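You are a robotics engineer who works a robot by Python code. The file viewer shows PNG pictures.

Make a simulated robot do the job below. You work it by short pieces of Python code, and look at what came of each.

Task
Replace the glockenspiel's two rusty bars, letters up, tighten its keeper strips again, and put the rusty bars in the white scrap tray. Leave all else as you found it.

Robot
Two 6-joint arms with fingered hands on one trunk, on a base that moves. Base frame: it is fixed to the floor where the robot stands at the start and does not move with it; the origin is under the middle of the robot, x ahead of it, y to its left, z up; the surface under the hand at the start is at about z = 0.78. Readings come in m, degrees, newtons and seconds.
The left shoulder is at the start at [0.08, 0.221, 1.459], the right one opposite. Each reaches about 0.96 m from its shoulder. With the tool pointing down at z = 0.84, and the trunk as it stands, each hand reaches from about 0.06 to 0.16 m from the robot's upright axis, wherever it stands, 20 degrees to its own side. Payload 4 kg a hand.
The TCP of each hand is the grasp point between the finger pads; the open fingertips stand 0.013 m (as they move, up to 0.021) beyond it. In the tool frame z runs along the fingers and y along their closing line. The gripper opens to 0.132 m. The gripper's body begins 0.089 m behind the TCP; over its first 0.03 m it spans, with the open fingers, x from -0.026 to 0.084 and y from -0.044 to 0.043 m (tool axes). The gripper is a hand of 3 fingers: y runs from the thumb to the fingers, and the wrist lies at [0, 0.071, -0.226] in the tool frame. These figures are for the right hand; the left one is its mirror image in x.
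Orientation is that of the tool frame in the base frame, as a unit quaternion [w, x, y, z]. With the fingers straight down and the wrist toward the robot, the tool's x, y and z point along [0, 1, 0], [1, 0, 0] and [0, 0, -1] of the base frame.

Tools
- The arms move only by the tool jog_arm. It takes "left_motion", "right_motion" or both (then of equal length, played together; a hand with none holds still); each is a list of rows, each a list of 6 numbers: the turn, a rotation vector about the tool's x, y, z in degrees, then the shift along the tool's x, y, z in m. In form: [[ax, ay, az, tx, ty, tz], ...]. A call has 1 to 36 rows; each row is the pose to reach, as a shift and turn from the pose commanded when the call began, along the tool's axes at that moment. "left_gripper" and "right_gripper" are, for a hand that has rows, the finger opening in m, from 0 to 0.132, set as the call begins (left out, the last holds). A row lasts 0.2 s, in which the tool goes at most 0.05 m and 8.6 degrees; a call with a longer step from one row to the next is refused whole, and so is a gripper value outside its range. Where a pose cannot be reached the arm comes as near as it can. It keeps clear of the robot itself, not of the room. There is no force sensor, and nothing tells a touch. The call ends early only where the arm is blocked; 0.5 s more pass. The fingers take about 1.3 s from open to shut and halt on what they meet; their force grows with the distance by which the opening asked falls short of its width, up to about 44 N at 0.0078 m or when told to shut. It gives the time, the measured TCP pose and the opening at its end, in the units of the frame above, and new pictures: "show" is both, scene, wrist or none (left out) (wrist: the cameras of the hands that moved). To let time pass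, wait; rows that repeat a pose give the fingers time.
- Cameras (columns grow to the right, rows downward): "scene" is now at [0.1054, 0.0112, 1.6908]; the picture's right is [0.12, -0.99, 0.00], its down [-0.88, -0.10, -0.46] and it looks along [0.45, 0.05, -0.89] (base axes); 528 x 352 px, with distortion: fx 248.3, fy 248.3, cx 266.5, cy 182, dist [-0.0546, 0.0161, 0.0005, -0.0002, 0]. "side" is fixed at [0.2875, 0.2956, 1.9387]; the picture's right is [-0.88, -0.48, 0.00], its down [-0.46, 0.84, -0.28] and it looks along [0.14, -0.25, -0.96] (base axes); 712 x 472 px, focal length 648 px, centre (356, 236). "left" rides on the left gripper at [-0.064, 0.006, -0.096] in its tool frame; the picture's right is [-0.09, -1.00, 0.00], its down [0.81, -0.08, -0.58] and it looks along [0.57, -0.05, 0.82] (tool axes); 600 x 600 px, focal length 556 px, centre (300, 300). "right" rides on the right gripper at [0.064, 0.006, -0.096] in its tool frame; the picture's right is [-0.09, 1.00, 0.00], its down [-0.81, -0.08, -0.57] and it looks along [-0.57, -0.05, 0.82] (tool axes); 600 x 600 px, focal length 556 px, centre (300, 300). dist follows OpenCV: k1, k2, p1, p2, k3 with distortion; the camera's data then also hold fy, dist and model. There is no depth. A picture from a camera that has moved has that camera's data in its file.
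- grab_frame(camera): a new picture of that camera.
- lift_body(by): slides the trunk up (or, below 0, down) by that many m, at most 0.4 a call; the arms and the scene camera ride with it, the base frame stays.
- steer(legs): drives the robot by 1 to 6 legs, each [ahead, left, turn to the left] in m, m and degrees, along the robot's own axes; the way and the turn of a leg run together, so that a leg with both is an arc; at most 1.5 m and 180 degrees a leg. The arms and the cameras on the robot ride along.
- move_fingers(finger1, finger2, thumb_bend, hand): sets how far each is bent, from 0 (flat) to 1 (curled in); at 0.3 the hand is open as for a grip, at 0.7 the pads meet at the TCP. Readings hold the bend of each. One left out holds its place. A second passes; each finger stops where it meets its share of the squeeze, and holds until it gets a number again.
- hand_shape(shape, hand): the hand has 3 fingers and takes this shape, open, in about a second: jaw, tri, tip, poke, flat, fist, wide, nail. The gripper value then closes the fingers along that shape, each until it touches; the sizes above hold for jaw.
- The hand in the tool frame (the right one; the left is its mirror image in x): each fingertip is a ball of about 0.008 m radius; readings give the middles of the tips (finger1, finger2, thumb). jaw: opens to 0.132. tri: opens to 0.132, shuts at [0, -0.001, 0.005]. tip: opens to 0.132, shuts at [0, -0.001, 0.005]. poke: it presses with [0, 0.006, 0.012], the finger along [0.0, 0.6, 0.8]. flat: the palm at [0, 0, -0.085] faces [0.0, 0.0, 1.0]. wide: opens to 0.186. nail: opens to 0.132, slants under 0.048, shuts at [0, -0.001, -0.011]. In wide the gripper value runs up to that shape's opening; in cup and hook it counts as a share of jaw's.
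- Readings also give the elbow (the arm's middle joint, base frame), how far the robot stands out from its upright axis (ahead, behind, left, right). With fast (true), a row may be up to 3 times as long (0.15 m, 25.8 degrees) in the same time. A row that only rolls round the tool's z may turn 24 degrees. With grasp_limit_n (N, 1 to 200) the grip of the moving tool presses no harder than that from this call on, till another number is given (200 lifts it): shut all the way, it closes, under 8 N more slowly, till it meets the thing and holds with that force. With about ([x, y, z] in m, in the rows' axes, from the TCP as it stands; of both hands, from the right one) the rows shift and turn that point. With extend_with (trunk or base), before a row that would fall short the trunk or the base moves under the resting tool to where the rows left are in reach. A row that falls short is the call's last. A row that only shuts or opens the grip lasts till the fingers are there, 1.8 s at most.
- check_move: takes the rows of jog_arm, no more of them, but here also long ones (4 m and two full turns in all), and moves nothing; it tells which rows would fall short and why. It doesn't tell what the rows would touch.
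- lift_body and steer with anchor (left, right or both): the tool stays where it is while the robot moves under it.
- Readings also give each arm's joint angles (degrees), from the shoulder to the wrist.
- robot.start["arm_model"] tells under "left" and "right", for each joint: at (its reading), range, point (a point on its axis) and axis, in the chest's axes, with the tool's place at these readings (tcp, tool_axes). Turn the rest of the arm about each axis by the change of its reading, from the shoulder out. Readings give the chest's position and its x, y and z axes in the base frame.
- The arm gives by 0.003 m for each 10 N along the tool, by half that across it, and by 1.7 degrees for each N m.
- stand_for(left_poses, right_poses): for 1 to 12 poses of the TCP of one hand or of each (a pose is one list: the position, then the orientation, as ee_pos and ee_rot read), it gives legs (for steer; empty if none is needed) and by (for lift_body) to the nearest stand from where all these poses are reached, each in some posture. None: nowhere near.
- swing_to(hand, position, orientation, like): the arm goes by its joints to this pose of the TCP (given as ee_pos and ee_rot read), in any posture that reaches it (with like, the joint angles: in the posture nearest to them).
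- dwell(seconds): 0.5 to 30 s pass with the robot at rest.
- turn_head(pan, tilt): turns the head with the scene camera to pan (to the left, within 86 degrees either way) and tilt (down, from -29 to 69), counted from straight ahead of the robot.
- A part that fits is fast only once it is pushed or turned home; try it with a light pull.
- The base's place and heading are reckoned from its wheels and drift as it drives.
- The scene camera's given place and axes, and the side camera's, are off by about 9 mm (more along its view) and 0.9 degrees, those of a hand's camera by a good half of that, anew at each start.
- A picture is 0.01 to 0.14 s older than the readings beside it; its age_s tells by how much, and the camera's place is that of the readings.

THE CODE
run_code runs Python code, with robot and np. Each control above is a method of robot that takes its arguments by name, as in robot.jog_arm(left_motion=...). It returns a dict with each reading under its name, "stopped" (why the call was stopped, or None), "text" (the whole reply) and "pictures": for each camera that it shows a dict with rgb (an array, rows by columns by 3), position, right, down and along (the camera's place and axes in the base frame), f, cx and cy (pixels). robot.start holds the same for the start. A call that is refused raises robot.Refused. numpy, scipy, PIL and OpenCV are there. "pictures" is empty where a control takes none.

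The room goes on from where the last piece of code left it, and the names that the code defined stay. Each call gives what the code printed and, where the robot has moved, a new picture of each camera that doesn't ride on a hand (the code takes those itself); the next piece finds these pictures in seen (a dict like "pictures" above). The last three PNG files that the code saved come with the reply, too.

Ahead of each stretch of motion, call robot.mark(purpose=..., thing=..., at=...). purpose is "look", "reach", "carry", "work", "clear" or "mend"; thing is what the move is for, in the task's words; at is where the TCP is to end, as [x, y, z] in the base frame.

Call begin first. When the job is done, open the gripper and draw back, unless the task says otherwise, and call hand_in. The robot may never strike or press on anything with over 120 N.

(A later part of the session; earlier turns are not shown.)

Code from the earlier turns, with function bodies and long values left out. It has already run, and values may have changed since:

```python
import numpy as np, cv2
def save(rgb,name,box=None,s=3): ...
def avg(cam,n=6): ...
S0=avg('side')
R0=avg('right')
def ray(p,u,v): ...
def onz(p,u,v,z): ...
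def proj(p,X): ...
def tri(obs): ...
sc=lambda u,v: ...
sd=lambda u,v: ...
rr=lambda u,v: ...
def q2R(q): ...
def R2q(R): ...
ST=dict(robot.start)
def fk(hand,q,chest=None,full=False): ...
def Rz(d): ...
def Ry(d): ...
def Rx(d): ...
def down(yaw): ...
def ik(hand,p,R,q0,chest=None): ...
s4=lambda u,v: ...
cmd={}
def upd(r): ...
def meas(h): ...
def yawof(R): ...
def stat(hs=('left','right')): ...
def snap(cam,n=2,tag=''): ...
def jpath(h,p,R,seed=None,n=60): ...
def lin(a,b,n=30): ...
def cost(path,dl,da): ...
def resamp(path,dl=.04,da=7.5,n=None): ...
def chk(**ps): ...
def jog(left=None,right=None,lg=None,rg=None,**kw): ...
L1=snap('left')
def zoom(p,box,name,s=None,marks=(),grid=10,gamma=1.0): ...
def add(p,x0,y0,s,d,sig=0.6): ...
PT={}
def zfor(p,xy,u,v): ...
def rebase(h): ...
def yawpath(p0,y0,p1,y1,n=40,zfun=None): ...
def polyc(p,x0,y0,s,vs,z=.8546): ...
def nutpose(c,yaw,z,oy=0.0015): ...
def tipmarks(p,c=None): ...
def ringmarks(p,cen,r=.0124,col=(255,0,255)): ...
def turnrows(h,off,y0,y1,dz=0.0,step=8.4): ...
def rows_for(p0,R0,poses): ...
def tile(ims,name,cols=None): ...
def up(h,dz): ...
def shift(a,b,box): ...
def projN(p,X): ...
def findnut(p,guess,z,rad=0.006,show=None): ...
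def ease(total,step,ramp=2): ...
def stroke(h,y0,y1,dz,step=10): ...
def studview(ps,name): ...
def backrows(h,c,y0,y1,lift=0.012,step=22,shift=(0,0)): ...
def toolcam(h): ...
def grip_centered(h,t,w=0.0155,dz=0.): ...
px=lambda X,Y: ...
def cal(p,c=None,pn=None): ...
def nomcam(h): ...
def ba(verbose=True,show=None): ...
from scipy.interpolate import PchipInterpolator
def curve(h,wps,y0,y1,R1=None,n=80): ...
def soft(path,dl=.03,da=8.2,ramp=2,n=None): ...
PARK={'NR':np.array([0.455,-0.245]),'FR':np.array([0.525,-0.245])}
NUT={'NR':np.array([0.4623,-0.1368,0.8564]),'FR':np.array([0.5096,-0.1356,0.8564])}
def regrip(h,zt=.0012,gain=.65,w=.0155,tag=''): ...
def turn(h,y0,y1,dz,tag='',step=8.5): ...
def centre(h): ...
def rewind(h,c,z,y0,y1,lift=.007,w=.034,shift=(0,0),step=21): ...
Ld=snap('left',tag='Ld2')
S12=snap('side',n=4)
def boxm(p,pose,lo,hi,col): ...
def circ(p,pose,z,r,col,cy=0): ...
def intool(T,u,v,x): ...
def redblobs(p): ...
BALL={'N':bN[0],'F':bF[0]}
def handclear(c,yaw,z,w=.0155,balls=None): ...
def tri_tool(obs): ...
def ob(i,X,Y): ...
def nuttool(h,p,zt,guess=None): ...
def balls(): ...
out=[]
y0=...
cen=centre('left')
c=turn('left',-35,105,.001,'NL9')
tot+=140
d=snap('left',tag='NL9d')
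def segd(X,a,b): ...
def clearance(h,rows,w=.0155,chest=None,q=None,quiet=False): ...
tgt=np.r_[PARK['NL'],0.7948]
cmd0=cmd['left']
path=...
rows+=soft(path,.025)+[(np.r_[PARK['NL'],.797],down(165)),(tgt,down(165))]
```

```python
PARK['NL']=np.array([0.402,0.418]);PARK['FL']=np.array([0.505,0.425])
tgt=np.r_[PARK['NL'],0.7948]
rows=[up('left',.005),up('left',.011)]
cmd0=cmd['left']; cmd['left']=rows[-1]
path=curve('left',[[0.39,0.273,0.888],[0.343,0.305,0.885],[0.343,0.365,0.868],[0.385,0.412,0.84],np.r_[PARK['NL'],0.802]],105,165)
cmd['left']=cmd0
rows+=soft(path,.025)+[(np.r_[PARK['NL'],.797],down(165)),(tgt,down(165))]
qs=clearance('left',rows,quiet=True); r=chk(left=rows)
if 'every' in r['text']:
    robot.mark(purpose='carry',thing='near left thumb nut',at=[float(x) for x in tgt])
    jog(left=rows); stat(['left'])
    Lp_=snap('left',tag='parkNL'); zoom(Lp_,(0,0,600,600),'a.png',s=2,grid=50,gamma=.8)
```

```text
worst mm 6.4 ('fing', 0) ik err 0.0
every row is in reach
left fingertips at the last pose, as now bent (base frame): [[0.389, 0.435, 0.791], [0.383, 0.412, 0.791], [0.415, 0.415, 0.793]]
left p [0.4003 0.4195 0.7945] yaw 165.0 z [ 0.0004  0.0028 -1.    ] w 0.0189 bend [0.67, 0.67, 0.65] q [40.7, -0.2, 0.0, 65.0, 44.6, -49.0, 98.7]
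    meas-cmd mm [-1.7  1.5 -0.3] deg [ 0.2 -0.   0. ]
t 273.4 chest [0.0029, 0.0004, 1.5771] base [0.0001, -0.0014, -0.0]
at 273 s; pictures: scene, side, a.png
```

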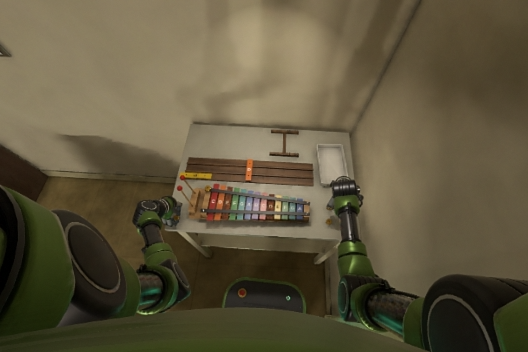

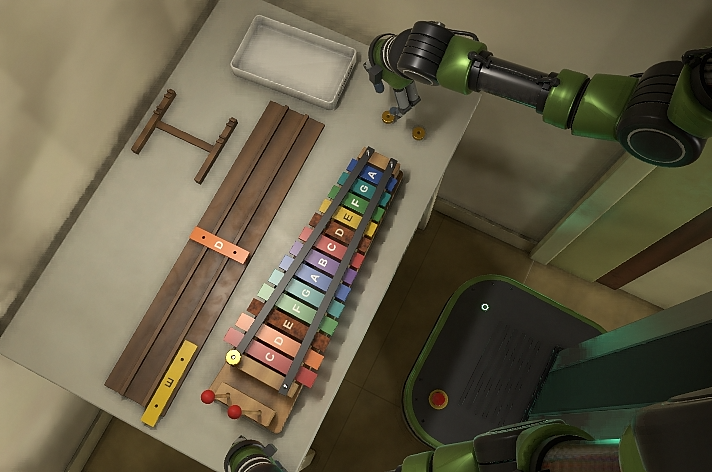

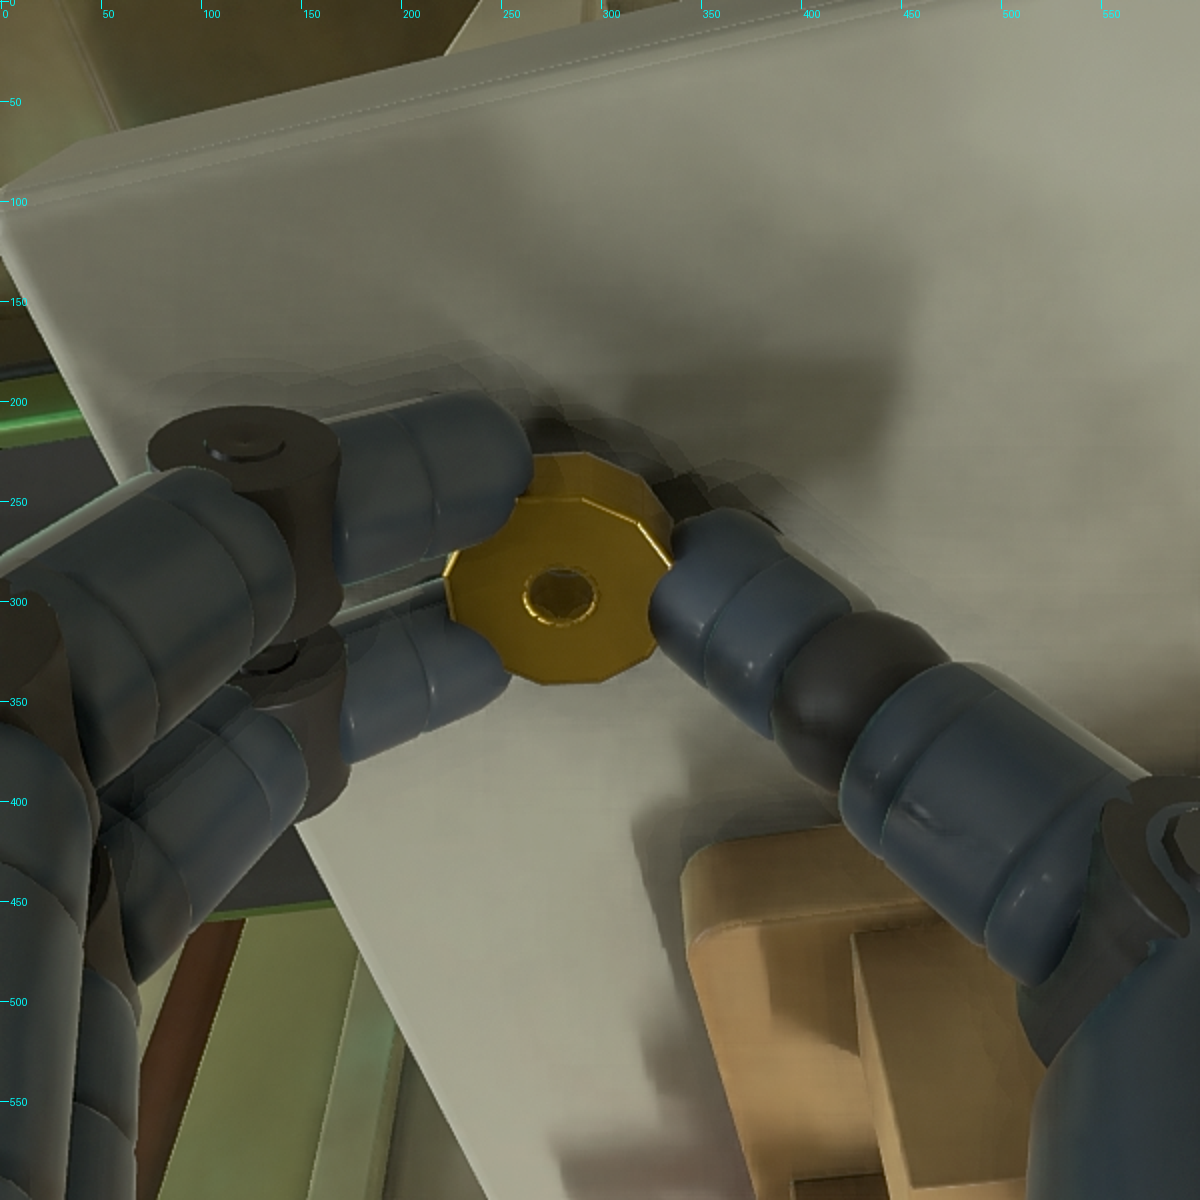

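```python
def curve2(start,wps,n=100):
    """wps rows: x,y,z,yaw ; start likewise"""
    W=np.array([start]+[list(w) for w in wps],float); d=np.r_[0,np.cumsum(np.maximum(np.linalg.norm(np.diff(W[:,:3],axis=0),axis=1)/.03,np.abs(np.diff(W[:,3]))/8.2)+1e-6)]
    f=PchipInterpolator(d/d[-1],W); return [(f(s)[:3],down(f(s)[3])) for s in np.linspace(0,1,n)]
robot.mark(purpose='clear',thing='near left thumb nut',at=[0.402,0.418,0.81])
jog(left=[cmd['left'],cmd['left'],up('left',.001),up('left',.004),up('left',.012)],lg=.031)
Lq=snap('left',tag='parkNL2'); t=nuttool('left',Lq,.0135,guess=[.001,.002]); print(t)
PARK['NL']=(cmd['left'][0]+cmd['left'][1]@t[0])[:2]; print(PARK['NL'])
NUT['FL']=np.array([0.5264,0.2948,0.8564]); g=nutpose(NUT['FL'],-36,0.8580,.002)
path=curve2([*cmd['left'][0],165],[[0.392,0.415,0.84,160],[0.345,0.365,0.87,135],[0.35,0.29,0.885,105],[0.44,0.24,0.885,60],[0.515,0.262,0.882,0],[*(g[0]+[0,-.006,.018]),-36]])
rows=soft(path,.03)+[(g[0]+[0,0,.01],g[1]),(g[0]+[0,0,.003],g[1]),g,g]
print(len(rows)); qs=clearance('left',rows,w=.031); r=chk(left=rows)
zoom(Lq,(150,150,450,400),'a.png',s=3,grid=20,gamma=.7)
```

```text
(array([-0.0004,  0.0016,  0.0135]), array([285.6087, 263.6363]), np.float64(0.9527766668209865))
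[0.4006 0.4188]
32
0 [0.4   0.418 0.816] 164 body 33 [ 41  -1   0  69  43 -52 101] 0.0
1 [0.395 0.416 0.835] 161 thumb 29 [ 41  -3   0  75  41 -57 101] 0.0
2 [0.377 0.406 0.852] 154 thumb 24 [ 43  -6   0  81  41 -65  96] 0.0
3 [0.358 0.389 0.861] 146 thumb 31 [ 43  -9   0  85  41 -72  91] 0.0
4 [0.346 0.372 0.868] 138 thumb 45 [ 43 -11   0  88  41 -77  86] 0.0
5 [0.345 0.353 0.874] 130 cam 44 [ 40 -11   0  90  41 -82  83] 0.0
6 [0.346 0.331 0.879] 122 cam 18 [ 37 -12   0  92  40 -85  80] 0.0
7 [0.348 0.31  0.883] 114 cam 17 [ 33 -13   0  93  40 -88  77] 0.0
8 [0.35  0.292 0.885] 106 cam 21 [ 29 -12   0  93  39 -91  74] 0.0
9 [0.355 0.279 0.885] 98 cam 34 [ 26 -11   0  92  38 -94  71] 0.0
10 [0.369 0.267 0.885] 90 cam 56 [ 22  -9   0  89  37 -97  67] 0.0
11 [0.388 0.256 0.885] 83 fing 50 [ 19  -5   0  86  36 -99  64] 0.0
12 [0.408 0.247 0.885] 75 fing 53 [  15   -1    0   82   34 -102   60] 0.0
13 [0.427 0.242 0.885] 67 fing 51 [  13    3    0   77   32 -104   55] 0.0
14 [0.442 0.24  0.885] 59 fing 50 [  12    6    0   73   30 -107   49] 0.0
15 [0.454 0.241 0.885] 51 fing 56 [  10   10    0   69   26 -109   43] 0.0
16 [0.467 0.243 0.885] 43 fing 55 [   9   13    0   65   23 -111   36] 0.0
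17 [0.479 0.245 0.884] 35 fing 55 [   8   16    0   60   18 -112   28] 0.0
18 [0.49  0.248 0.884] 27 block 58 [   7   19    0   55   14 -112   21] 0.0
19 [0.499 0.252 0.883] 19 block 51 [   7   22    0   51    9 -112   13] 0.0
20 [0.507 0.256 0.883] 11 block 47 [   6   24    0   47    4 -111    6] 0.0
21 [0.513 0.26  0.882] 4 block 44 [   5   26    0   44   -1 -110   -2] 0.0
22 [0.517 0.264 0.882] -4 block 40 [   4   27    0   43   -6 -109   -9] 0.0
23 [0.52  0.27  0.881] -12 block 39 [   4   27    0   42  -11 -108  -16] 0.0
24 [0.522 0.276 0.879] -20 body2 39 [   4   27    0   41  -16 -106  -23] 0.0
25 [0.524 0.283 0.878] -28 body 31 [   3   27    0   42  -20 -104  -30] 0.0
26 [0.525 0.288 0.877] -33 body 24 [   3   26    0   43  -23 -102  -35] 0.0
27 [0.525 0.29  0.876] -36 body 21 [   3   26    0   43  -24 -101  -37] 0.0
28 [0.525 0.296 0.868] -36 body 15 [  4  27   0  39 -25 -99 -37] 0.0
29 [0.525 0.296 0.861] -36 body 15 [  4  29   0  36 -25 -97 -36] 0.0
30 [0.525 0.296 0.858] -36 body 15 [  4  29   0  34 -24 -96 -35] 0.0
31 [0.525 0.296 0.858] -36 body 15 [  4  29   0  34 -24 -96 -35] 0.0
worst mm 15.2 ('body', 28) ik err 0.0
every row is in reach
left fingertips at the last pose, as now bent (base frame): [[0.534, 0.274, 0.853], [0.549, 0.293, 0.853], [0.503, 0.312, 0.854]]
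at 276 s; pictures: scene, side, a.png
```

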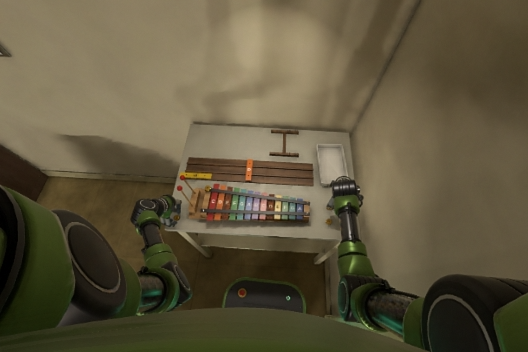

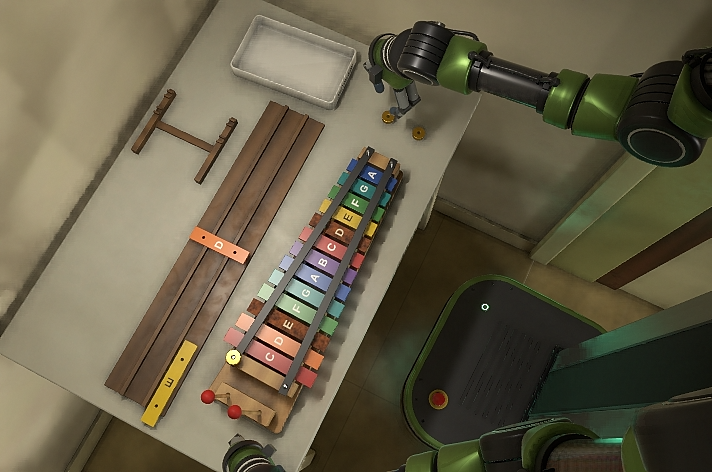

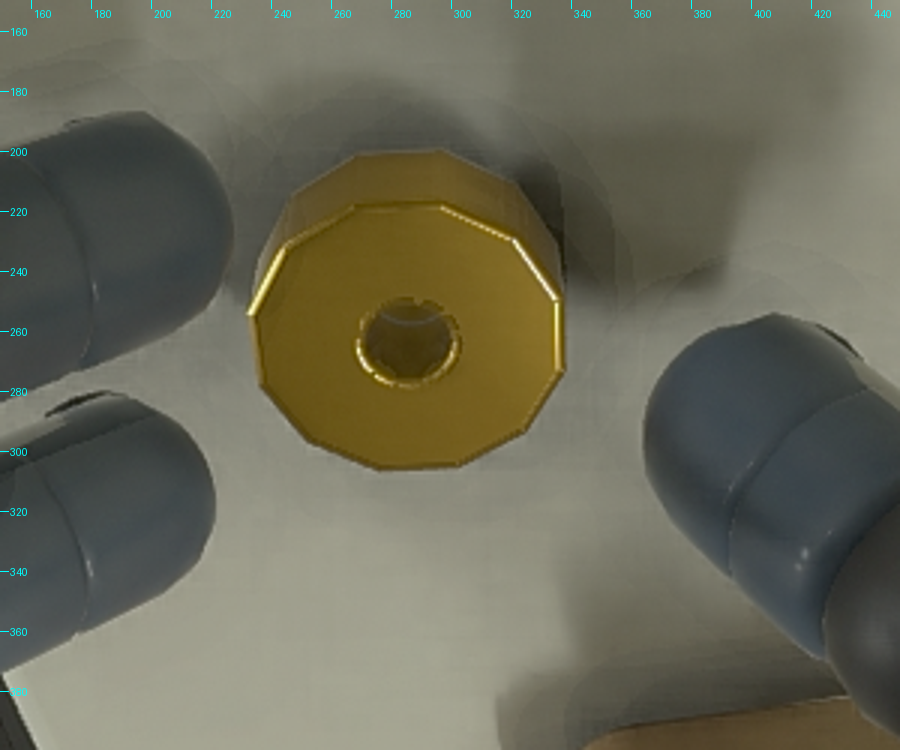

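```python
robot.mark(purpose='reach',thing='far left thumb nut',at=[float(x) for x in g[0]])
jog(left=rows); stat(['left'])
La=snap('left',tag='FL0'); print(nuttool('left',La,.0016),balls())
qs=clearance('left',[nutpose(NUT['FL'],y,.859,.002) for y in range(-56,180,8)],w=.029)
studview([La],'a.png')
```

```text
left p [0.5234 0.2967 0.8568] yaw -36.0 z [ 0.0017  0.0054 -1.    ] w 0.0316 bend [0.61, 0.61, 0.6] q [3.8, 26.8, 0.0, 38.9, -24.8, -97.6, -35.9]
    meas-cmd mm [-1.4  0.7 -1.2] deg [ 0.3 -0.1  0. ]
t 282.4 chest [0.0034, 0.0004, 1.5768] base [0.0001, -0.0014, -0.0]
(array([0.0008, 0.002 , 0.0016]), array([282.2635, 296.7347]), np.float64(0.9896366749419134)) [(207.5, 396.4), (234.1, 411.4)]
0 [0.525 0.296 0.859] -56 thumb -1 [  2  24   0  44 -33 -91 -52] 0.0
1 [0.525 0.296 0.859] -48 thumb 7 [  3  26   0  41 -30 -94 -45] 0.0
2 [0.525 0.296 0.859] -40 body 15 [  4  28   0  37 -26 -96 -39] 0.0
3 [0.525 0.296 0.859] -32 body 16 [  4  30   0  34 -23 -97 -32] 0.0
4 [0.525 0.296 0.859] -24 body 20 [  5  32   0  30 -18 -98 -26] 0.0
5 [0.524 0.295 0.859] -16 body2 21 [  6  33   0  27 -14 -98 -20] 0.0
6 [0.524 0.295 0.859] -8 block 20 [  7  35   0  24 -10 -98 -13] 0.0
7 [0.524 0.295 0.859] 0 block 16 [  8  36   0  21  -5 -98  -7] 0.0
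8 [0.524 0.295 0.859] 8 block 13 [  9  37   0  20  -1 -97  -1] 0.0
9 [0.524 0.294 0.859] 16 block 14 [ 10  37   0  21   4 -97   5] 0.0
10 [0.525 0.294 0.859] 24 block 14 [ 11  36   0  23   8 -98  11] 0.0
11 [0.525 0.294 0.859] 32 block 14 [ 12  34   0  26  13 -98  17] 0.0
12 [0.525 0.294 0.859] 40 block 16 [ 13  32   0  29  17 -98  23] 0.0
13 [0.525 0.293 0.859] 48 block 20 [ 14  30   0  32  21 -97  30] 0.0
14 [0.525 0.293 0.859] 56 body2 22 [ 15  28   0  36  25 -96  36] 0.0
15 [0.526 0.293 0.859] 64 fing 19 [ 16  26   0  39  29 -95  43] 0.0
16 [0.526 0.293 0.859] 72 fing 12 [ 17  24   0  43  32 -92  49] 0.0
17 [0.526 0.293 0.859] 80 fing 5 [ 17  22   0  46  35 -90  56] 0.0
18 [0.526 0.293 0.859] 88 fing 1 [ 18  20   0  49  37 -86  62] 0.0
19 [0.527 0.293 0.859] 96 fing 3 [ 18  18   0  52  39 -83  68] 0.0
20 [0.527 0.293 0.859] 104 fing 5 [ 18  16   0  55  41 -79  75] 0.0
21 [0.527 0.293 0.859] 112 fing 5 [ 18  14   0  58  42 -74  81] 0.0
22 [0.527 0.293 0.859] 120 fing 4 [ 18  13   0  60  42 -70  88] 0.0
23 [0.528 0.293 0.859] 128 fing 3 [ 18  11   0  63  42 -65  95] 0.0
24 [0.528 0.293 0.859] 136 fing 1 [ 17   9   0  65  41 -60 102] 0.0
25 [0.528 0.294 0.859] 144 fing 7 [ 16   8   0  67  39 -55 110] 0.0
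26 [0.528 0.294 0.859] 152 fing 14 [ 16   7   0  68  36 -50 119] 0.0
27 [0.528 0.294 0.859] 160 cam 16 [ 14   6   0  69  31 -45 129] 0.0
28 [0.528 0.294 0.859] 168 cam 8 [ 13   5   0  70  25 -41 141] 0.0
29 [0.528 0.295 0.859] 176 cam 0 [ 12   4   0  71  17 -38 154] 0.0
worst mm -1.1 ('thumb', 0) ik err 0.0
at 282 s; pictures: scene, side, a.png
```

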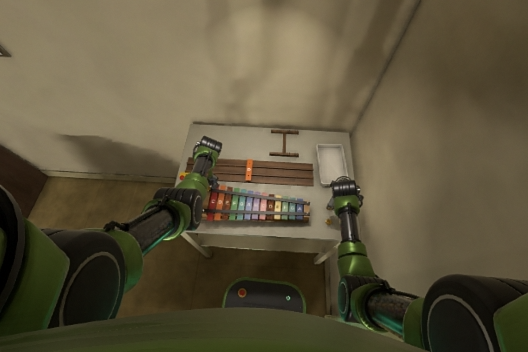

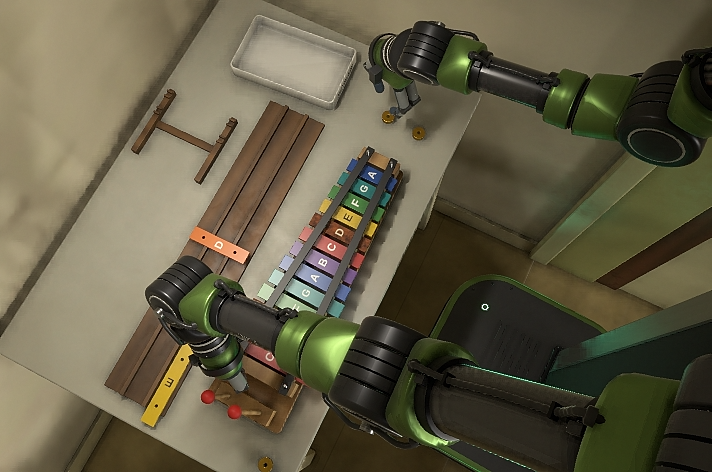

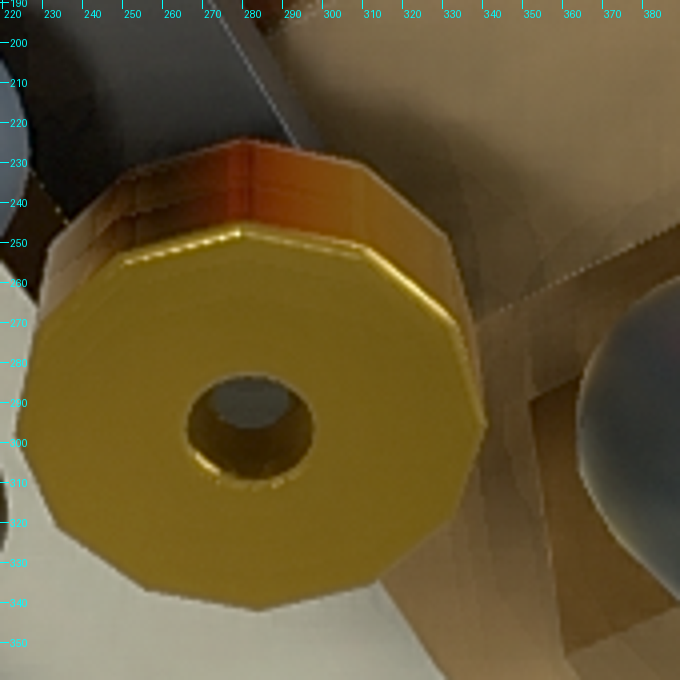

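```python
robot.mark(purpose='work',thing='far left thumb nut',at=[float(x) for x in cmd['left'][0]])
out=[]; y0=-36; tot=0
for k in(1,2,3,4):
    a,b=regrip('left',w=.0145,tag='FL%d'%k,gain=.6)
    out.append(turn('left',y0,166,.0006,'FL%d'%k)); tot+=166-y0; print('  meas-cmd',np.round((meas('left')[0]-cmd['left'][0])*1000,1),tot)
    cen=centre('left'); y0=-47
    rewind('left',cen,0.8579+tot/360e3,166,y0,lift=.002,w=.029,shift=(.0008,-.0018),step=17)
    print('  balls',balls())
studview(out,'a.png')
```

```text
FL1 seen [0.5 2.1] -> held [-1.4  2.4] w 0.0202 centre [0.5266 0.295  0.858 ]
FL1 turned 202 held [-1.   2.1] tips y [ 14.6  13.3 -14.5] t 289.4
  meas-cmd [-0.8 -0.2 -1.2] 202
  balls [(207.6, 396.4), (234.1, 411.4)]
FL2 seen [-0.5  2.1] -> held [-0.4  2.4] w 0.0191 centre [0.5264 0.2948 0.8585]
FL2 turned 213 held [-0.1  2.2] tips y [ 15.   13.8 -14.3] t 301.9
  meas-cmd [-0.8  0.7 -1.2] 415
  balls [(207.5, 396.4), (234.0, 411.4)]
FL3 seen [-1.4  1.8] -> held [0.7 2.3] w 0.019 centre [0.5257 0.2943 0.8591]
FL3 turned 213 held [0.1 2.1] tips y [ 14.3  15.8 -14.8] t 314.2
  meas-cmd [-0.7  2.2  0.1] 628
  balls [(207.6, 396.4), (234.0, 411.4)]
FL4 seen [-0.3  1.4] -> held [1.2 1.9] w 0.0187 centre [0.5254 0.2944 0.8596]
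FL4 turned 213 held [-0.3  1.7] tips y [ 14.5  13.9 -15.7] t 326.1
  meas-cmd [ 0.2  2.8 -0.3] 841
  balls [(207.6, 396.4), (234.0, 411.4)]
at 331 s; pictures: scene, side, a.png
```

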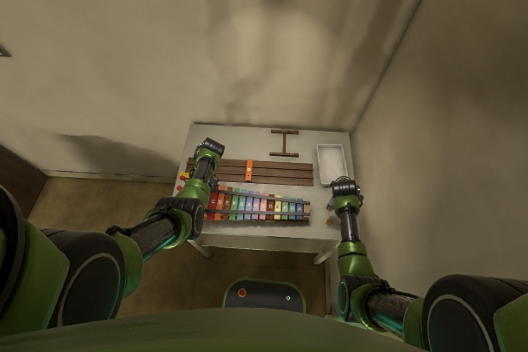

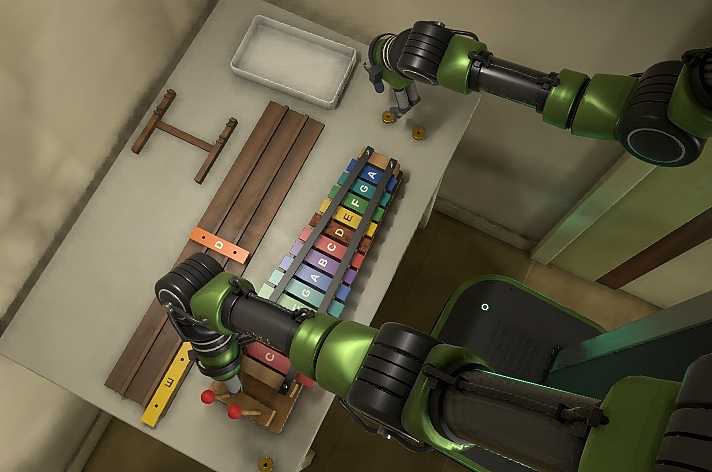

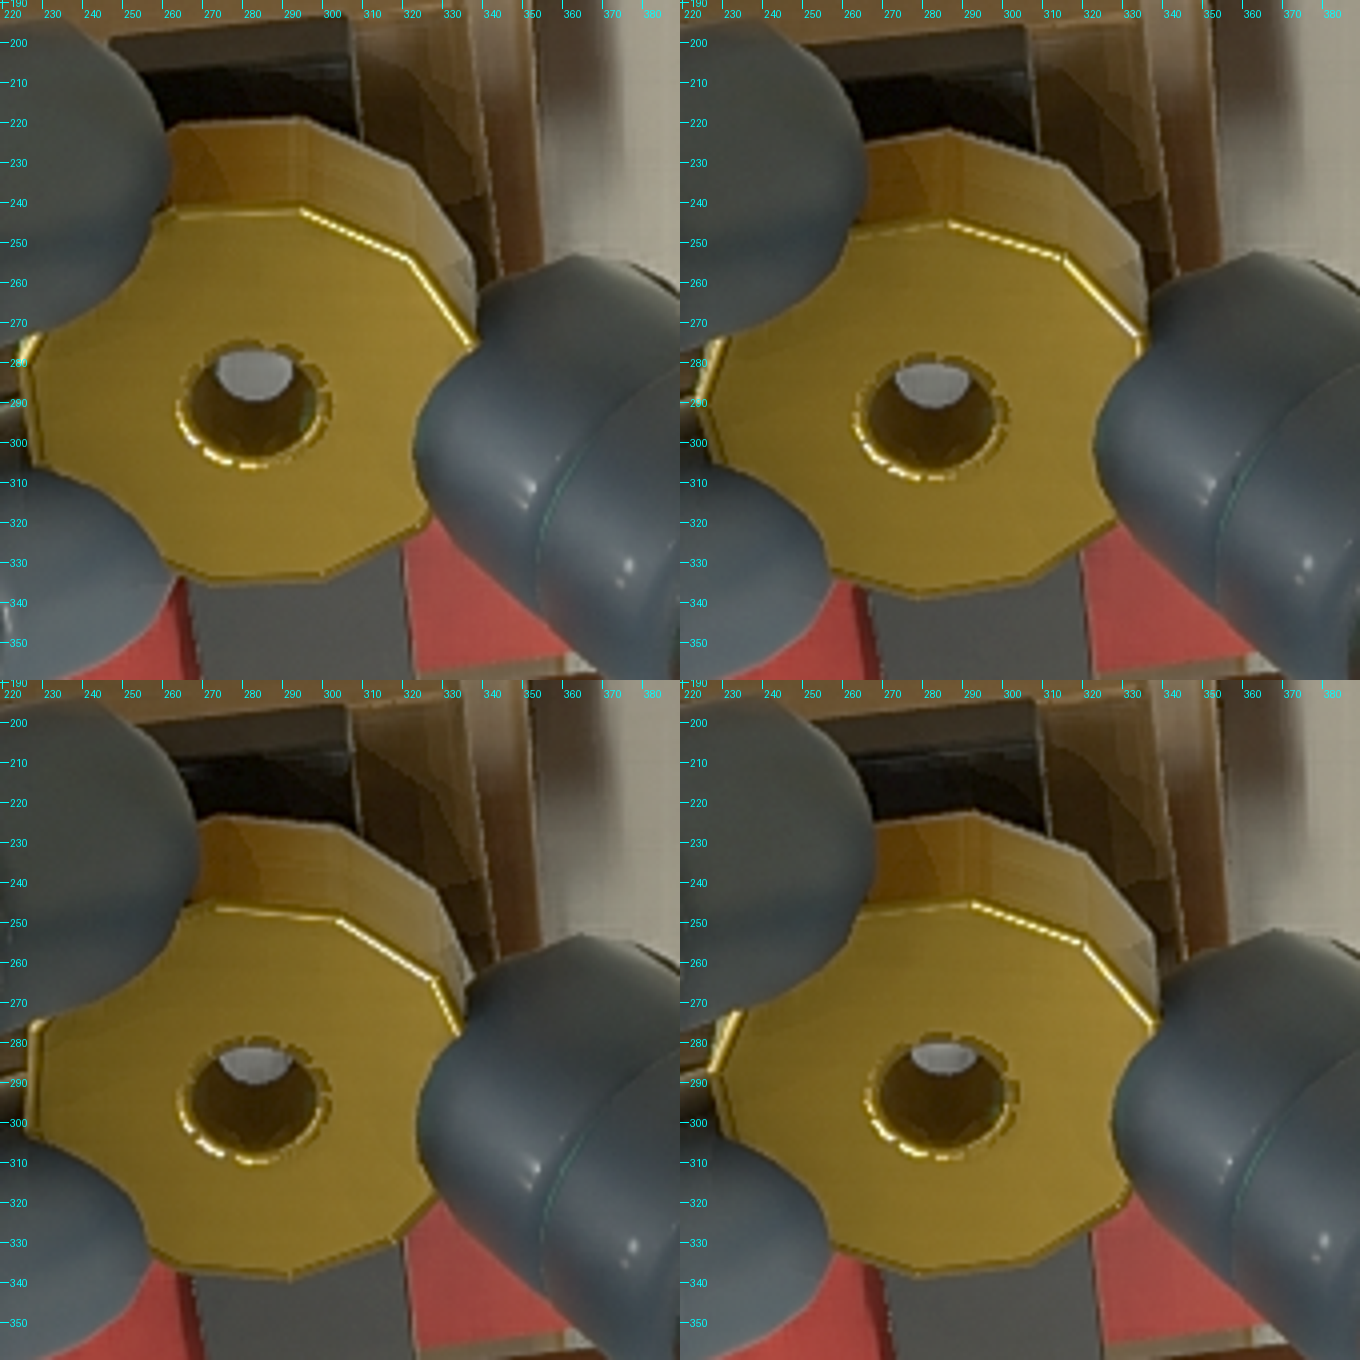

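```python
print(tot,y0,cmd['left'][0],yawof(cmd['left'][1]))
out=[]
for k in(5,6,7):
    a,b=regrip('left',w=.0145,tag='FL%d'%k,gain=.55)
    y1=168
    out.append(turn('left',y0,y1,.0006 if k<7 else .0012,'FL%d'%k)); tot+=y1-y0; print('  meas-cmd',np.round((meas('left')[0]-cmd['left'][0])*1000,1),tot)
    if k==7: break
    cen=centre('left'); y0=-48
    rewind('left',cen,0.8577+tot/360e3,y1,y0,lift=.002,w=.029,shift=(.0008,-.0018),step=17)
    print('  balls',balls())
jog(left=[up('left',.002),up('left',.003),up('left',.003)]); stat(['left'])
d=snap('left',tag='FL7d'); print(balls())
tile([zoom(p,(180,130,420,400),None,s=3,grid=20,gamma=.7) for p in(out[-1],d)],'a.png',2)
```

```text
841 -47 [0.524  0.2959 0.8602] -46.99999999999999
FL5 seen [0.8 2.7] -> held [1.4 2.2] w 0.0191 centre [0.5259 0.2945 0.8602]
FL5 turned 215 held [2.8 2. ] tips y [ 10.7  15.9 -15.4] t 338.8
  meas-cmd [-1.1  3.8 -0. ] 1056
  balls [(207.9, 396.6), (234.4, 411.6)]
FL6 seen [0.9 2.3] -> held [1.4 2.4] w 0.0187 centre [0.5264 0.2947 0.8606]
FL6 turned 216 held [0.5 2.4] tips y [ 15.1  16.  -15.4] t 351.0
  meas-cmd [-0.3  1.3 -0.1] 1272
  balls [(207.9, 396.6), (234.4, 411.5)]
FL7 seen [-0.7  2.4] -> held [0.4 1.7] w 0.0205 centre [0.5263 0.2942 0.8612]
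FL7 turned 216 held [0.7 2.3] tips y [ 14.4  14.9 -14.2] t 363.3
  meas-cmd [-0.5  1.2 -0.7] 1488
left p [0.5261 0.2948 0.8642] yaw 167.8 z [ 0.0053  0.0094 -0.9999] w 0.0191 bend [0.67, 0.66, 0.64] q [13.0, 3.2, 0.0, 73.9, 23.6, -42.0, 142.0]
    meas-cmd mm [-2.1  1.  -1.2] deg [ 0.5 -0.3 -0.2]
t 364.0 chest [0.0038, 0.0002, 1.5766] base [0.0001, -0.0014, -0.0]
[(205.3, 398.1), (234.3, 413.4)]
at 364 s; pictures: scene, side, a.png
```

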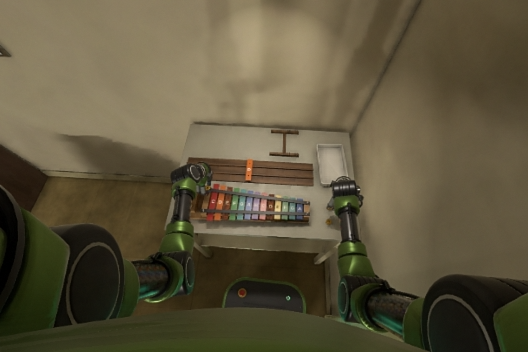

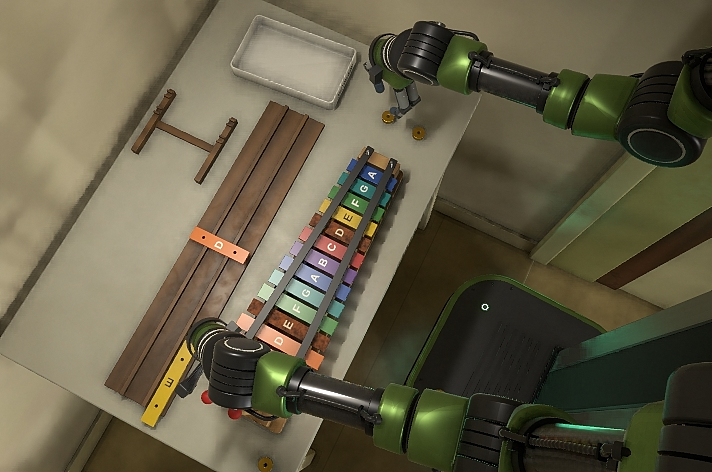

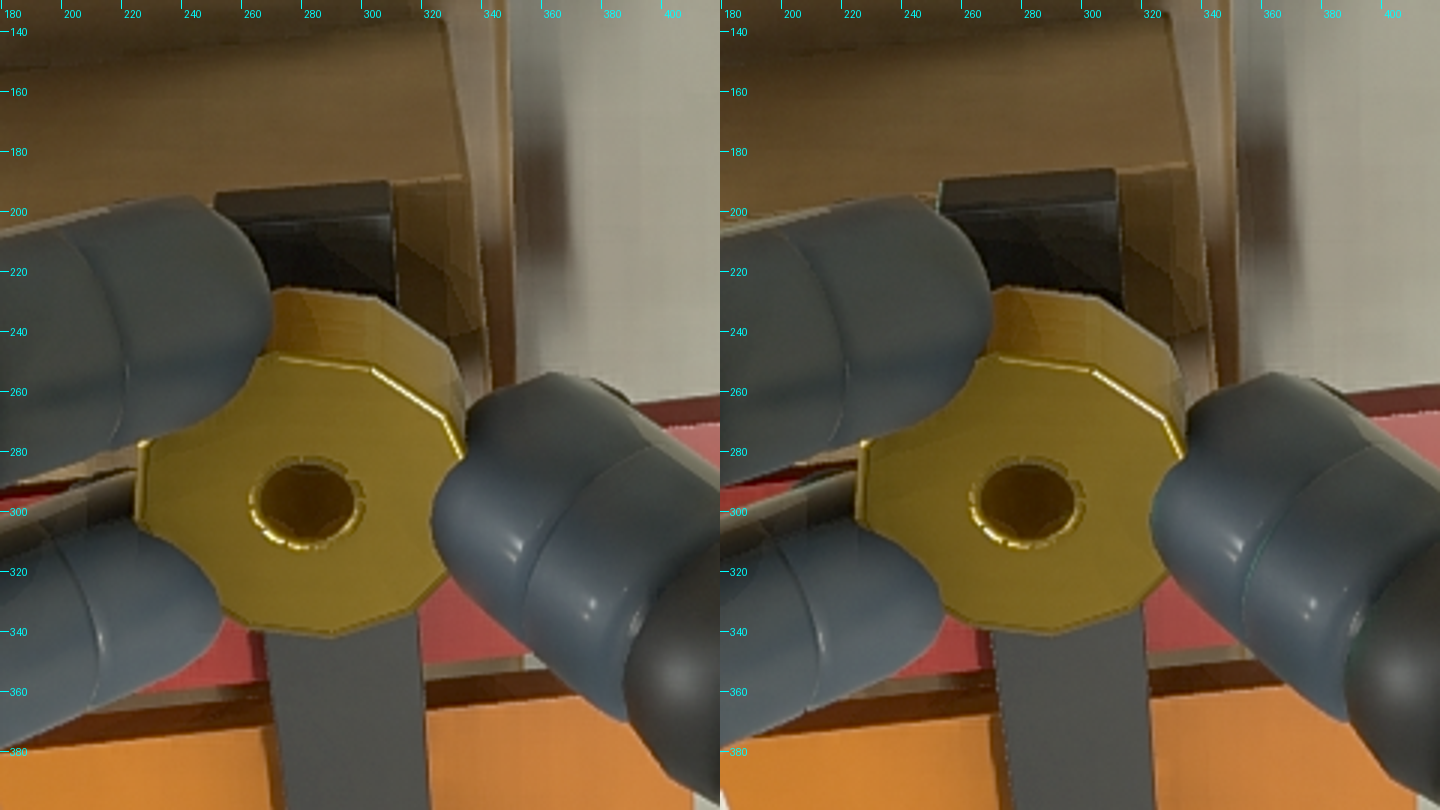

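```python
PARK['FL']=np.array([0.512,0.427]); tgt=np.r_[PARK['FL'],0.7948]
rows=[up('left',.005),up('left',.012)]
path=curve2([*rows[-1][0],168],[[0.565,0.29,0.892,166],[0.592,0.355,0.892,165],[0.565,0.42,0.875,165],[0.52,0.429,0.84,165],[*PARK['FL'],0.802,165]])
rows+=soft(path,.025)+[(np.r_[PARK['FL'],.797],down(165)),(tgt,down(165))]
qs=clearance('left',rows); r=chk(left=rows)
```

```text
0 [0.528 0.294 0.87 ] 168 cam 8 [ 13   4   0  73  24 -43 142] 0.0
1 [0.528 0.294 0.877] 168 cam 8 [ 13   4   0  75  23 -44 143] 0.0
2 [0.535 0.292 0.881] 168 cam 16 [ 13   5   0  75  23 -45 143] 0.0
3 [0.55  0.29  0.887] 167 fing 26 [ 12   7   0  73  23 -45 143] 0.0
4 [0.572 0.293 0.892] 166 fing 32 [ 12  10   0  69  24 -45 142] 0.0
5 [0.583 0.314 0.892] 165 fing 33 [ 15  13   0  66  26 -46 138] 0.0
6 [0.59  0.337 0.892] 165 fing 34 [ 17  16   0  62  28 -46 134] 0.0
7 [0.592 0.361 0.892] 165 fing 30 [ 20  17   0  60  30 -47 130] 0.0
8 [0.587 0.384 0.889] 165 fing 32 [ 23  18   0  58  32 -47 126] 0.0
9 [0.578 0.405 0.883] 165 body2 37 [ 25  19   0  56  34 -48 122] 0.0
10 [0.563 0.421 0.874] 165 body2 37 [ 28  18   0  55  36 -48 118] 0.0
11 [0.543 0.426 0.862] 165 block 22 [ 30  16   0  56  38 -48 116] 0.0
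12 [0.525 0.429 0.847] 165 block 17 [ 31  15   0  55  39 -47 112] 0.0
13 [0.515 0.429 0.826] 165 block 21 [ 32  16   0  50  42 -44 108] 0.0
14 [0.512 0.428 0.81 ] 165 block 21 [ 32  17   0  45  45 -42 104] 0.0
15 [0.512 0.427 0.802] 165 block 20 [ 32  18   0  41  47 -40 101] 0.0
16 [0.512 0.427 0.797] 165 wrist 19 [ 32  19   0  39  48 -39  99] 0.0
17 [0.512 0.427 0.795] 165 wrist 18 [ 32  20   0  37  49 -38  99] 0.0
worst mm 8.4 ('cam', 0) ik err 0.0
every row is in reach
left fingertips at the last pose, as now bent (base frame): [[0.5, 0.444, 0.792], [0.493, 0.421, 0.792], [0.525, 0.424, 0.794]]
at 364 s; pictures: scene, side
```

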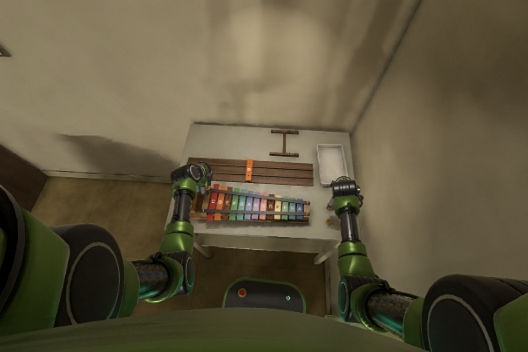

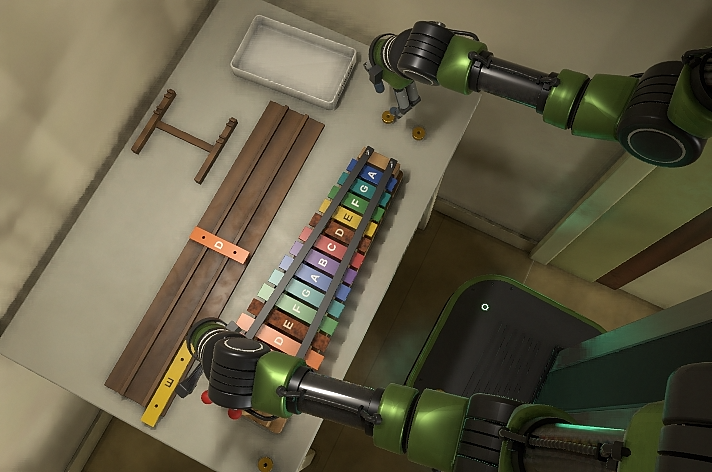

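```python
robot.mark(purpose='carry',thing='far left thumb nut',at=[float(x) for x in tgt])
jog(left=rows); stat(['left'])
robot.mark(purpose='clear',thing='far left thumb nut',at=[0.512,0.427,0.81])
jog(left=[cmd['left'],cmd['left'],up('left',.001),up('left',.004),up('left',.012)],lg=.031)
Lq=snap('left',tag='parkFL2'); t=nuttool('left',Lq,.0135,guess=[.001,.002]); print(t)
PARK['FL']=(cmd['left'][0]+cmd['left'][1]@t[0])[:2]; print(PARK['FL'])
S13=snap('side',n=5,tag='S13'); print(balls())
zoom(Lq,(0,0,600,600),'a.png',s=2,grid=50,gamma=.8)
zoom(S13,(210,130,420,400),'b.png',s=5,grid=20)
```

```text
left p [0.5109 0.4275 0.7958] yaw 164.7 z [ 0.0051  0.0064 -1.    ] w 0.0189 bend [0.67, 0.66, 0.65] q [32.0, 17.5, 0.0, 41.8, 47.8, -39.5, 100.0]
    meas-cmd mm [-1.1  0.5  1. ] deg [ 0.4 -0.3 -0.3]
t 368.2 chest [0.0036, 0.0005, 1.5767] base [0.0001, -0.0014, -0.0]
(array([-0.0015,  0.0019,  0.0135]), array([284.5488, 259.4202]), np.float64(0.9589661969435337))
[0.5105 0.4289]
[(207.9, 396.6), (234.5, 411.6)]
at 371 s; pictures: scene, side, a.png, b.png
```

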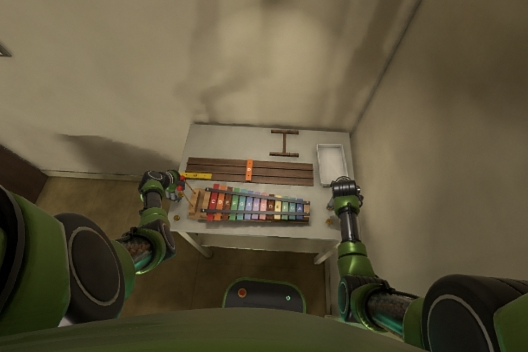

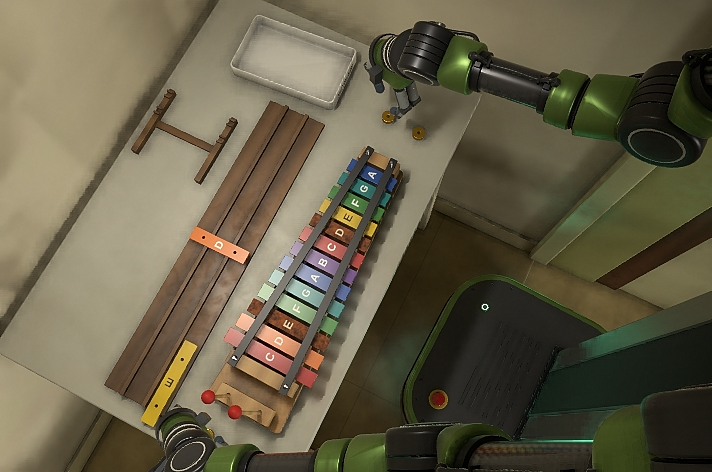

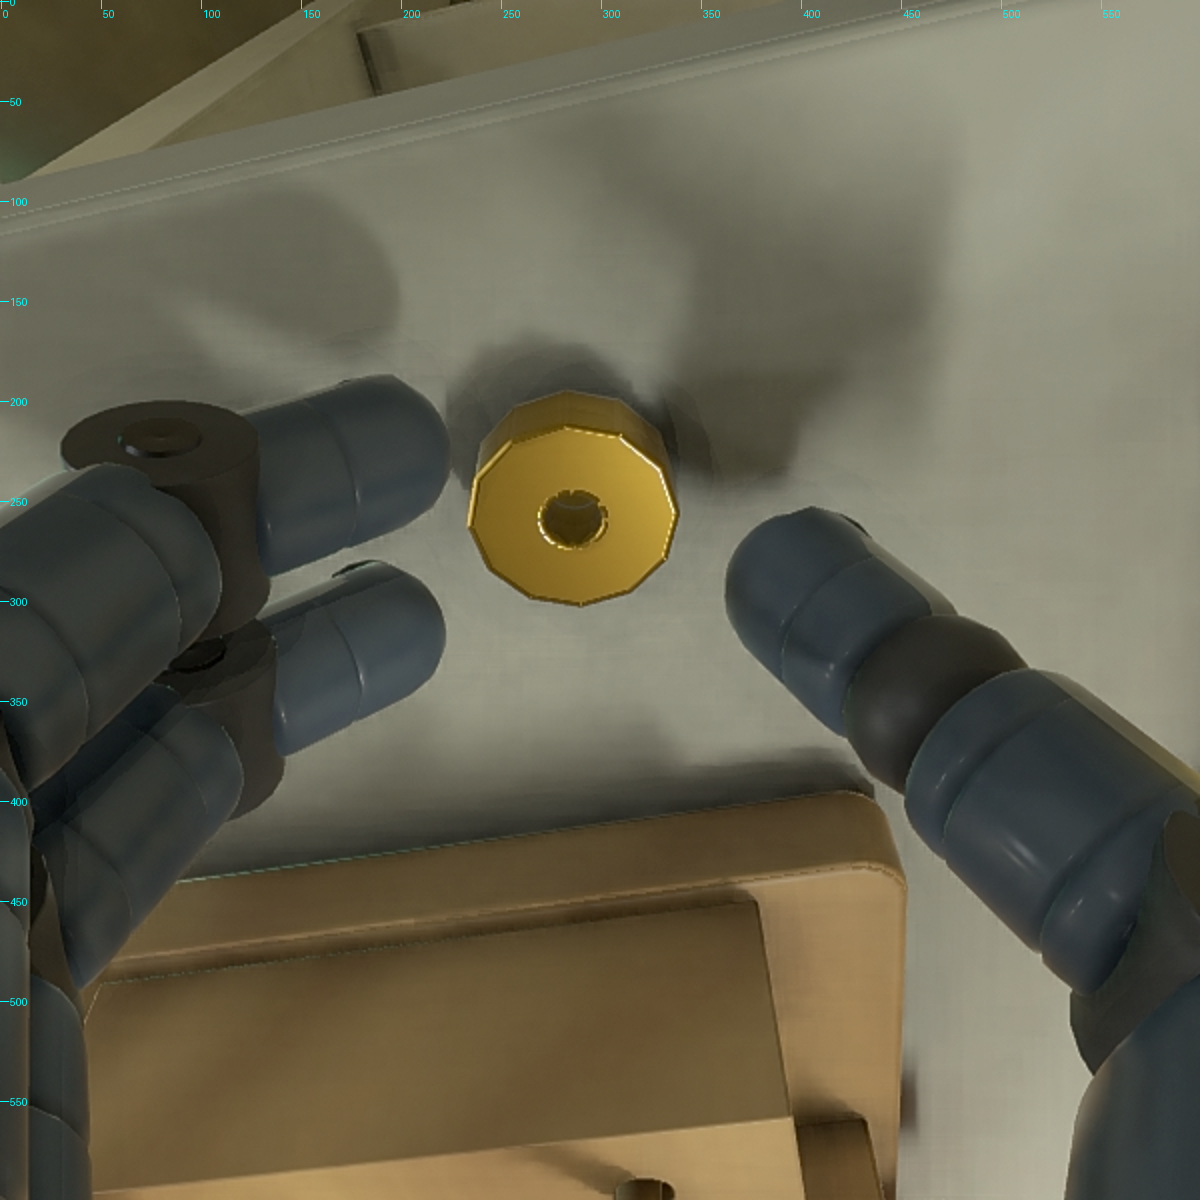

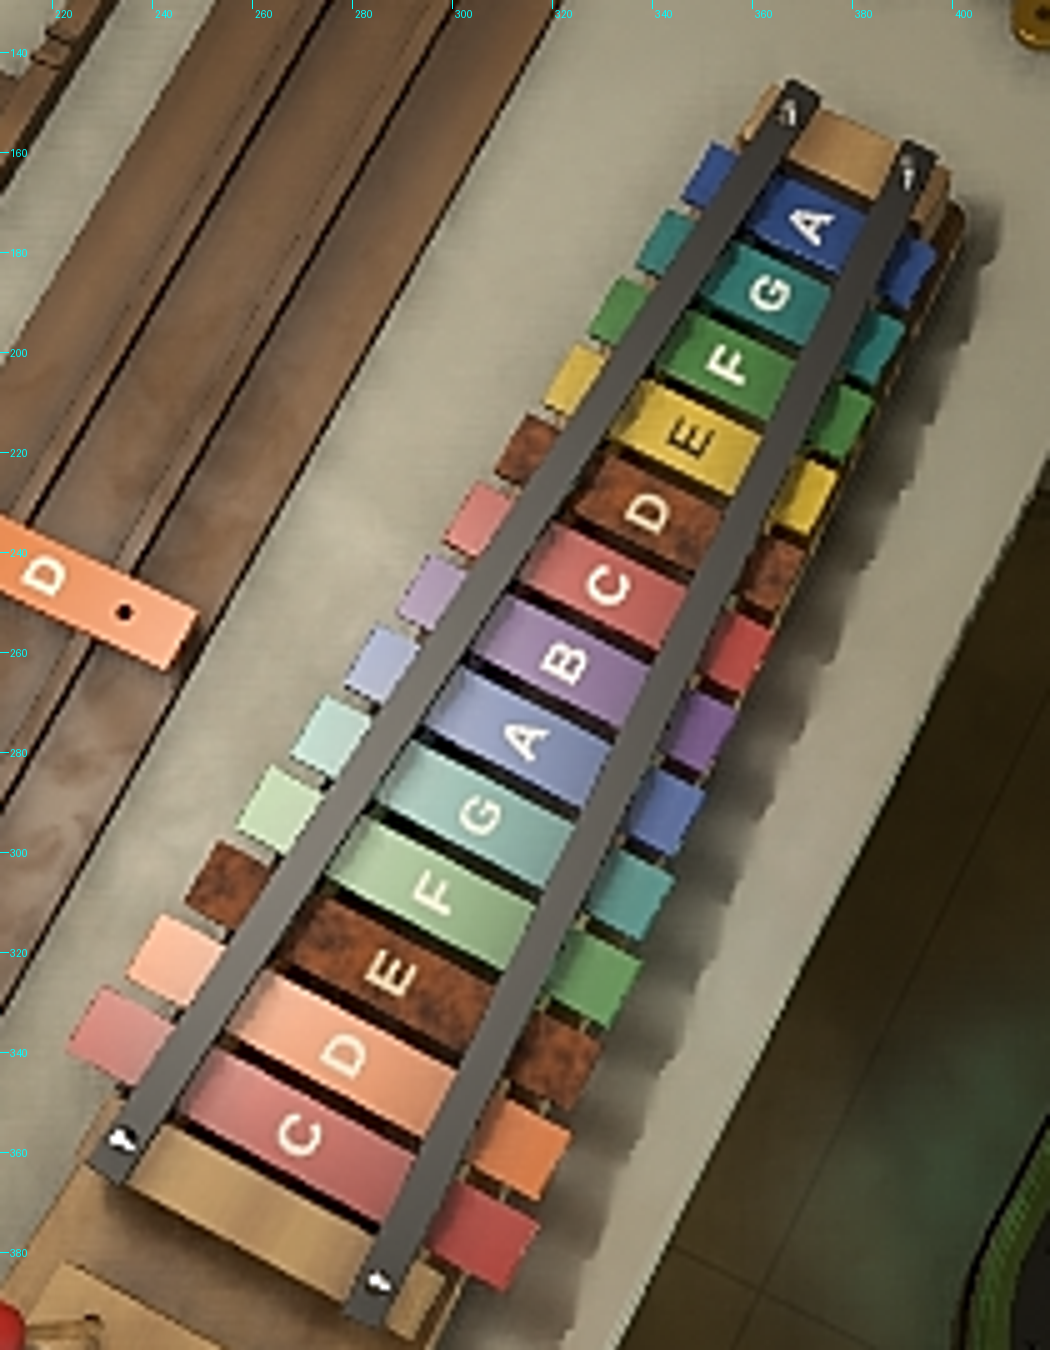

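```python
cS=cal(S13)
f7=lambda X,Y,z:onz(cal(S0),120+X/7-.5,70+Y/7-.5,z)
cR=cal(R0);cL=cal(L1)
print('near rail right end top',tri([(cal(S0),120+795/7,70+340/7),(cR,763/1.6,205/1.6)]))
print('far rail left end top',tri([(cal(S0),120+98/7,70+558/7),(cL,196/1.7,879/1.7)]))
for n,a in dict(nearL=(538,768),farL=(98,558),cross_n=(645,550),cross_f=(268,380)).items(): print(n,f7(*a,.80),f7(*a,.787))
zoom(S13,(220,0,370,120),'a.png',s=7,grid=10,gamma=.8)
zoom(L1,(0,440,160,560),'b.png',s=7,grid=10,gamma=.7)
zoom(R0,(420,0,600,150),'c.png',s=6,grid=10,gamma=.6)
seedL=[0,10,0,80,-10,-60,-160];seedR=[20,10,0,80,-10,-60,-140]
for cz in(1.22,1.27,1.32):
    ch=np.r_[ST['chest position'][:2],cz]
    for p,y in(([.446,.079,.845],-175.5),([.518,.08,.845],-182.2),([.518,.08,.90],-182.2),([.772,.16,.794],-172),([.812,.165,.794],-172),([.812,.165,.84],-172)):
        q,e=ik('left',np.array(p),down(y),seedL,ch); print(cz,'L',p,y,np.round(q),round(e,2))
```

```text
near rail right end top (array([ 0.7793, -0.0909,  0.7991]), [0.0008474691254836327, 0.0008474691254837489])
far rail left end top (array([0.9218, 0.0514, 0.7793]), [0.00011154504759424617, 0.00011154504759407967])
nearL [0.7733 0.0488 0.8   ] [0.7789 0.046  0.787 ]
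farL [0.9118 0.0553 0.8   ] [0.9189 0.0526 0.787 ]
cross_n [ 0.7826 -0.0187  0.8   ] [ 0.7883 -0.0223  0.787 ]
cross_f [ 0.9012 -0.0114  0.8   ] [ 0.9082 -0.015   0.787 ]
1.22 L [0.446, 0.079, 0.845] -175.5 [ -26.    4.    0.  132.  -19. -100. -159.] 0.0
1.22 L [0.518, 0.08, 0.845] -182.2 [ -20.   13.    0.  121.  -11.  -95. -167.] 0.0
1.22 L [0.518, 0.08, 0.9] -182.2 [ -20.   19.    0.  124.  -12. -104. -169.] 0.0
1.22 L [0.772, 0.16, 0.794] -172 [  -6.   44.    0.   60.  -10.  -65. -165.] 0.0
1.22 L [0.812, 0.165, 0.794] -172 [  -5.   53.    0.   42.  -10.  -56. -164.] 0.0
1.22 L [0.812, 0.165, 0.84] -172 [  -5.   54.    0.   48.  -10.  -63. -165.] 0.0
1.27 L [0.446, 0.079, 0.845] -175.5 [ -26.   -1.    0.  127.  -19.  -91. -156.] 0.0
1.27 L [0.518, 0.08, 0.845] -182.2 [ -20.    8.    0.  117.  -11.  -87. -165.] 0.0
1.27 L [0.518, 0.08, 0.9] -182.2 [ -20.   13.    0.  121.  -11.  -96. -167.] 0.0
1.27 L [0.772, 0.16, 0.794] -172 [  -6.   43.    0.   53.  -11.  -57. -163.] 0.0
1.27 L [0.812, 0.165, 0.794] -172 [  -5.   55.    0.   29.  -12.  -46. -161.] 0.0
1.27 L [0.812, 0.165, 0.84] -172 [  -5.   53.    0.   41.  -10.  -56. -164.] 0.0
1.32 L [0.446, 0.079, 0.845] -175.5 [ -26.   -4.    0.  122.  -19.  -83. -153.] 0.0
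1.32 L [0.518, 0.08, 0.845] -182.2 [ -20.    5.    0.  112.  -12.  -78. -164.] 0.0
1.32 L [0.518, 0.08, 0.9] -182.2 [ -20.    9.    0.  117.  -11.  -87. -165.] 0.0
1.32 L [0.772, 0.16, 0.794] -172 [  -6.   44.    0.   42.  -12.  -48. -161.] 0.0
1.32 L [0.812, 0.165, 0.794] -172 [  -5.   59.    0.   12.  -16.  -32. -156.] 0.83
1.32 L [0.812, 0.165, 0.84] -172 [  -5.   56.    0.   28.  -12.  -45. -161.] 0.0
at 371 s; pictures: a.png, b.png, c.png
```

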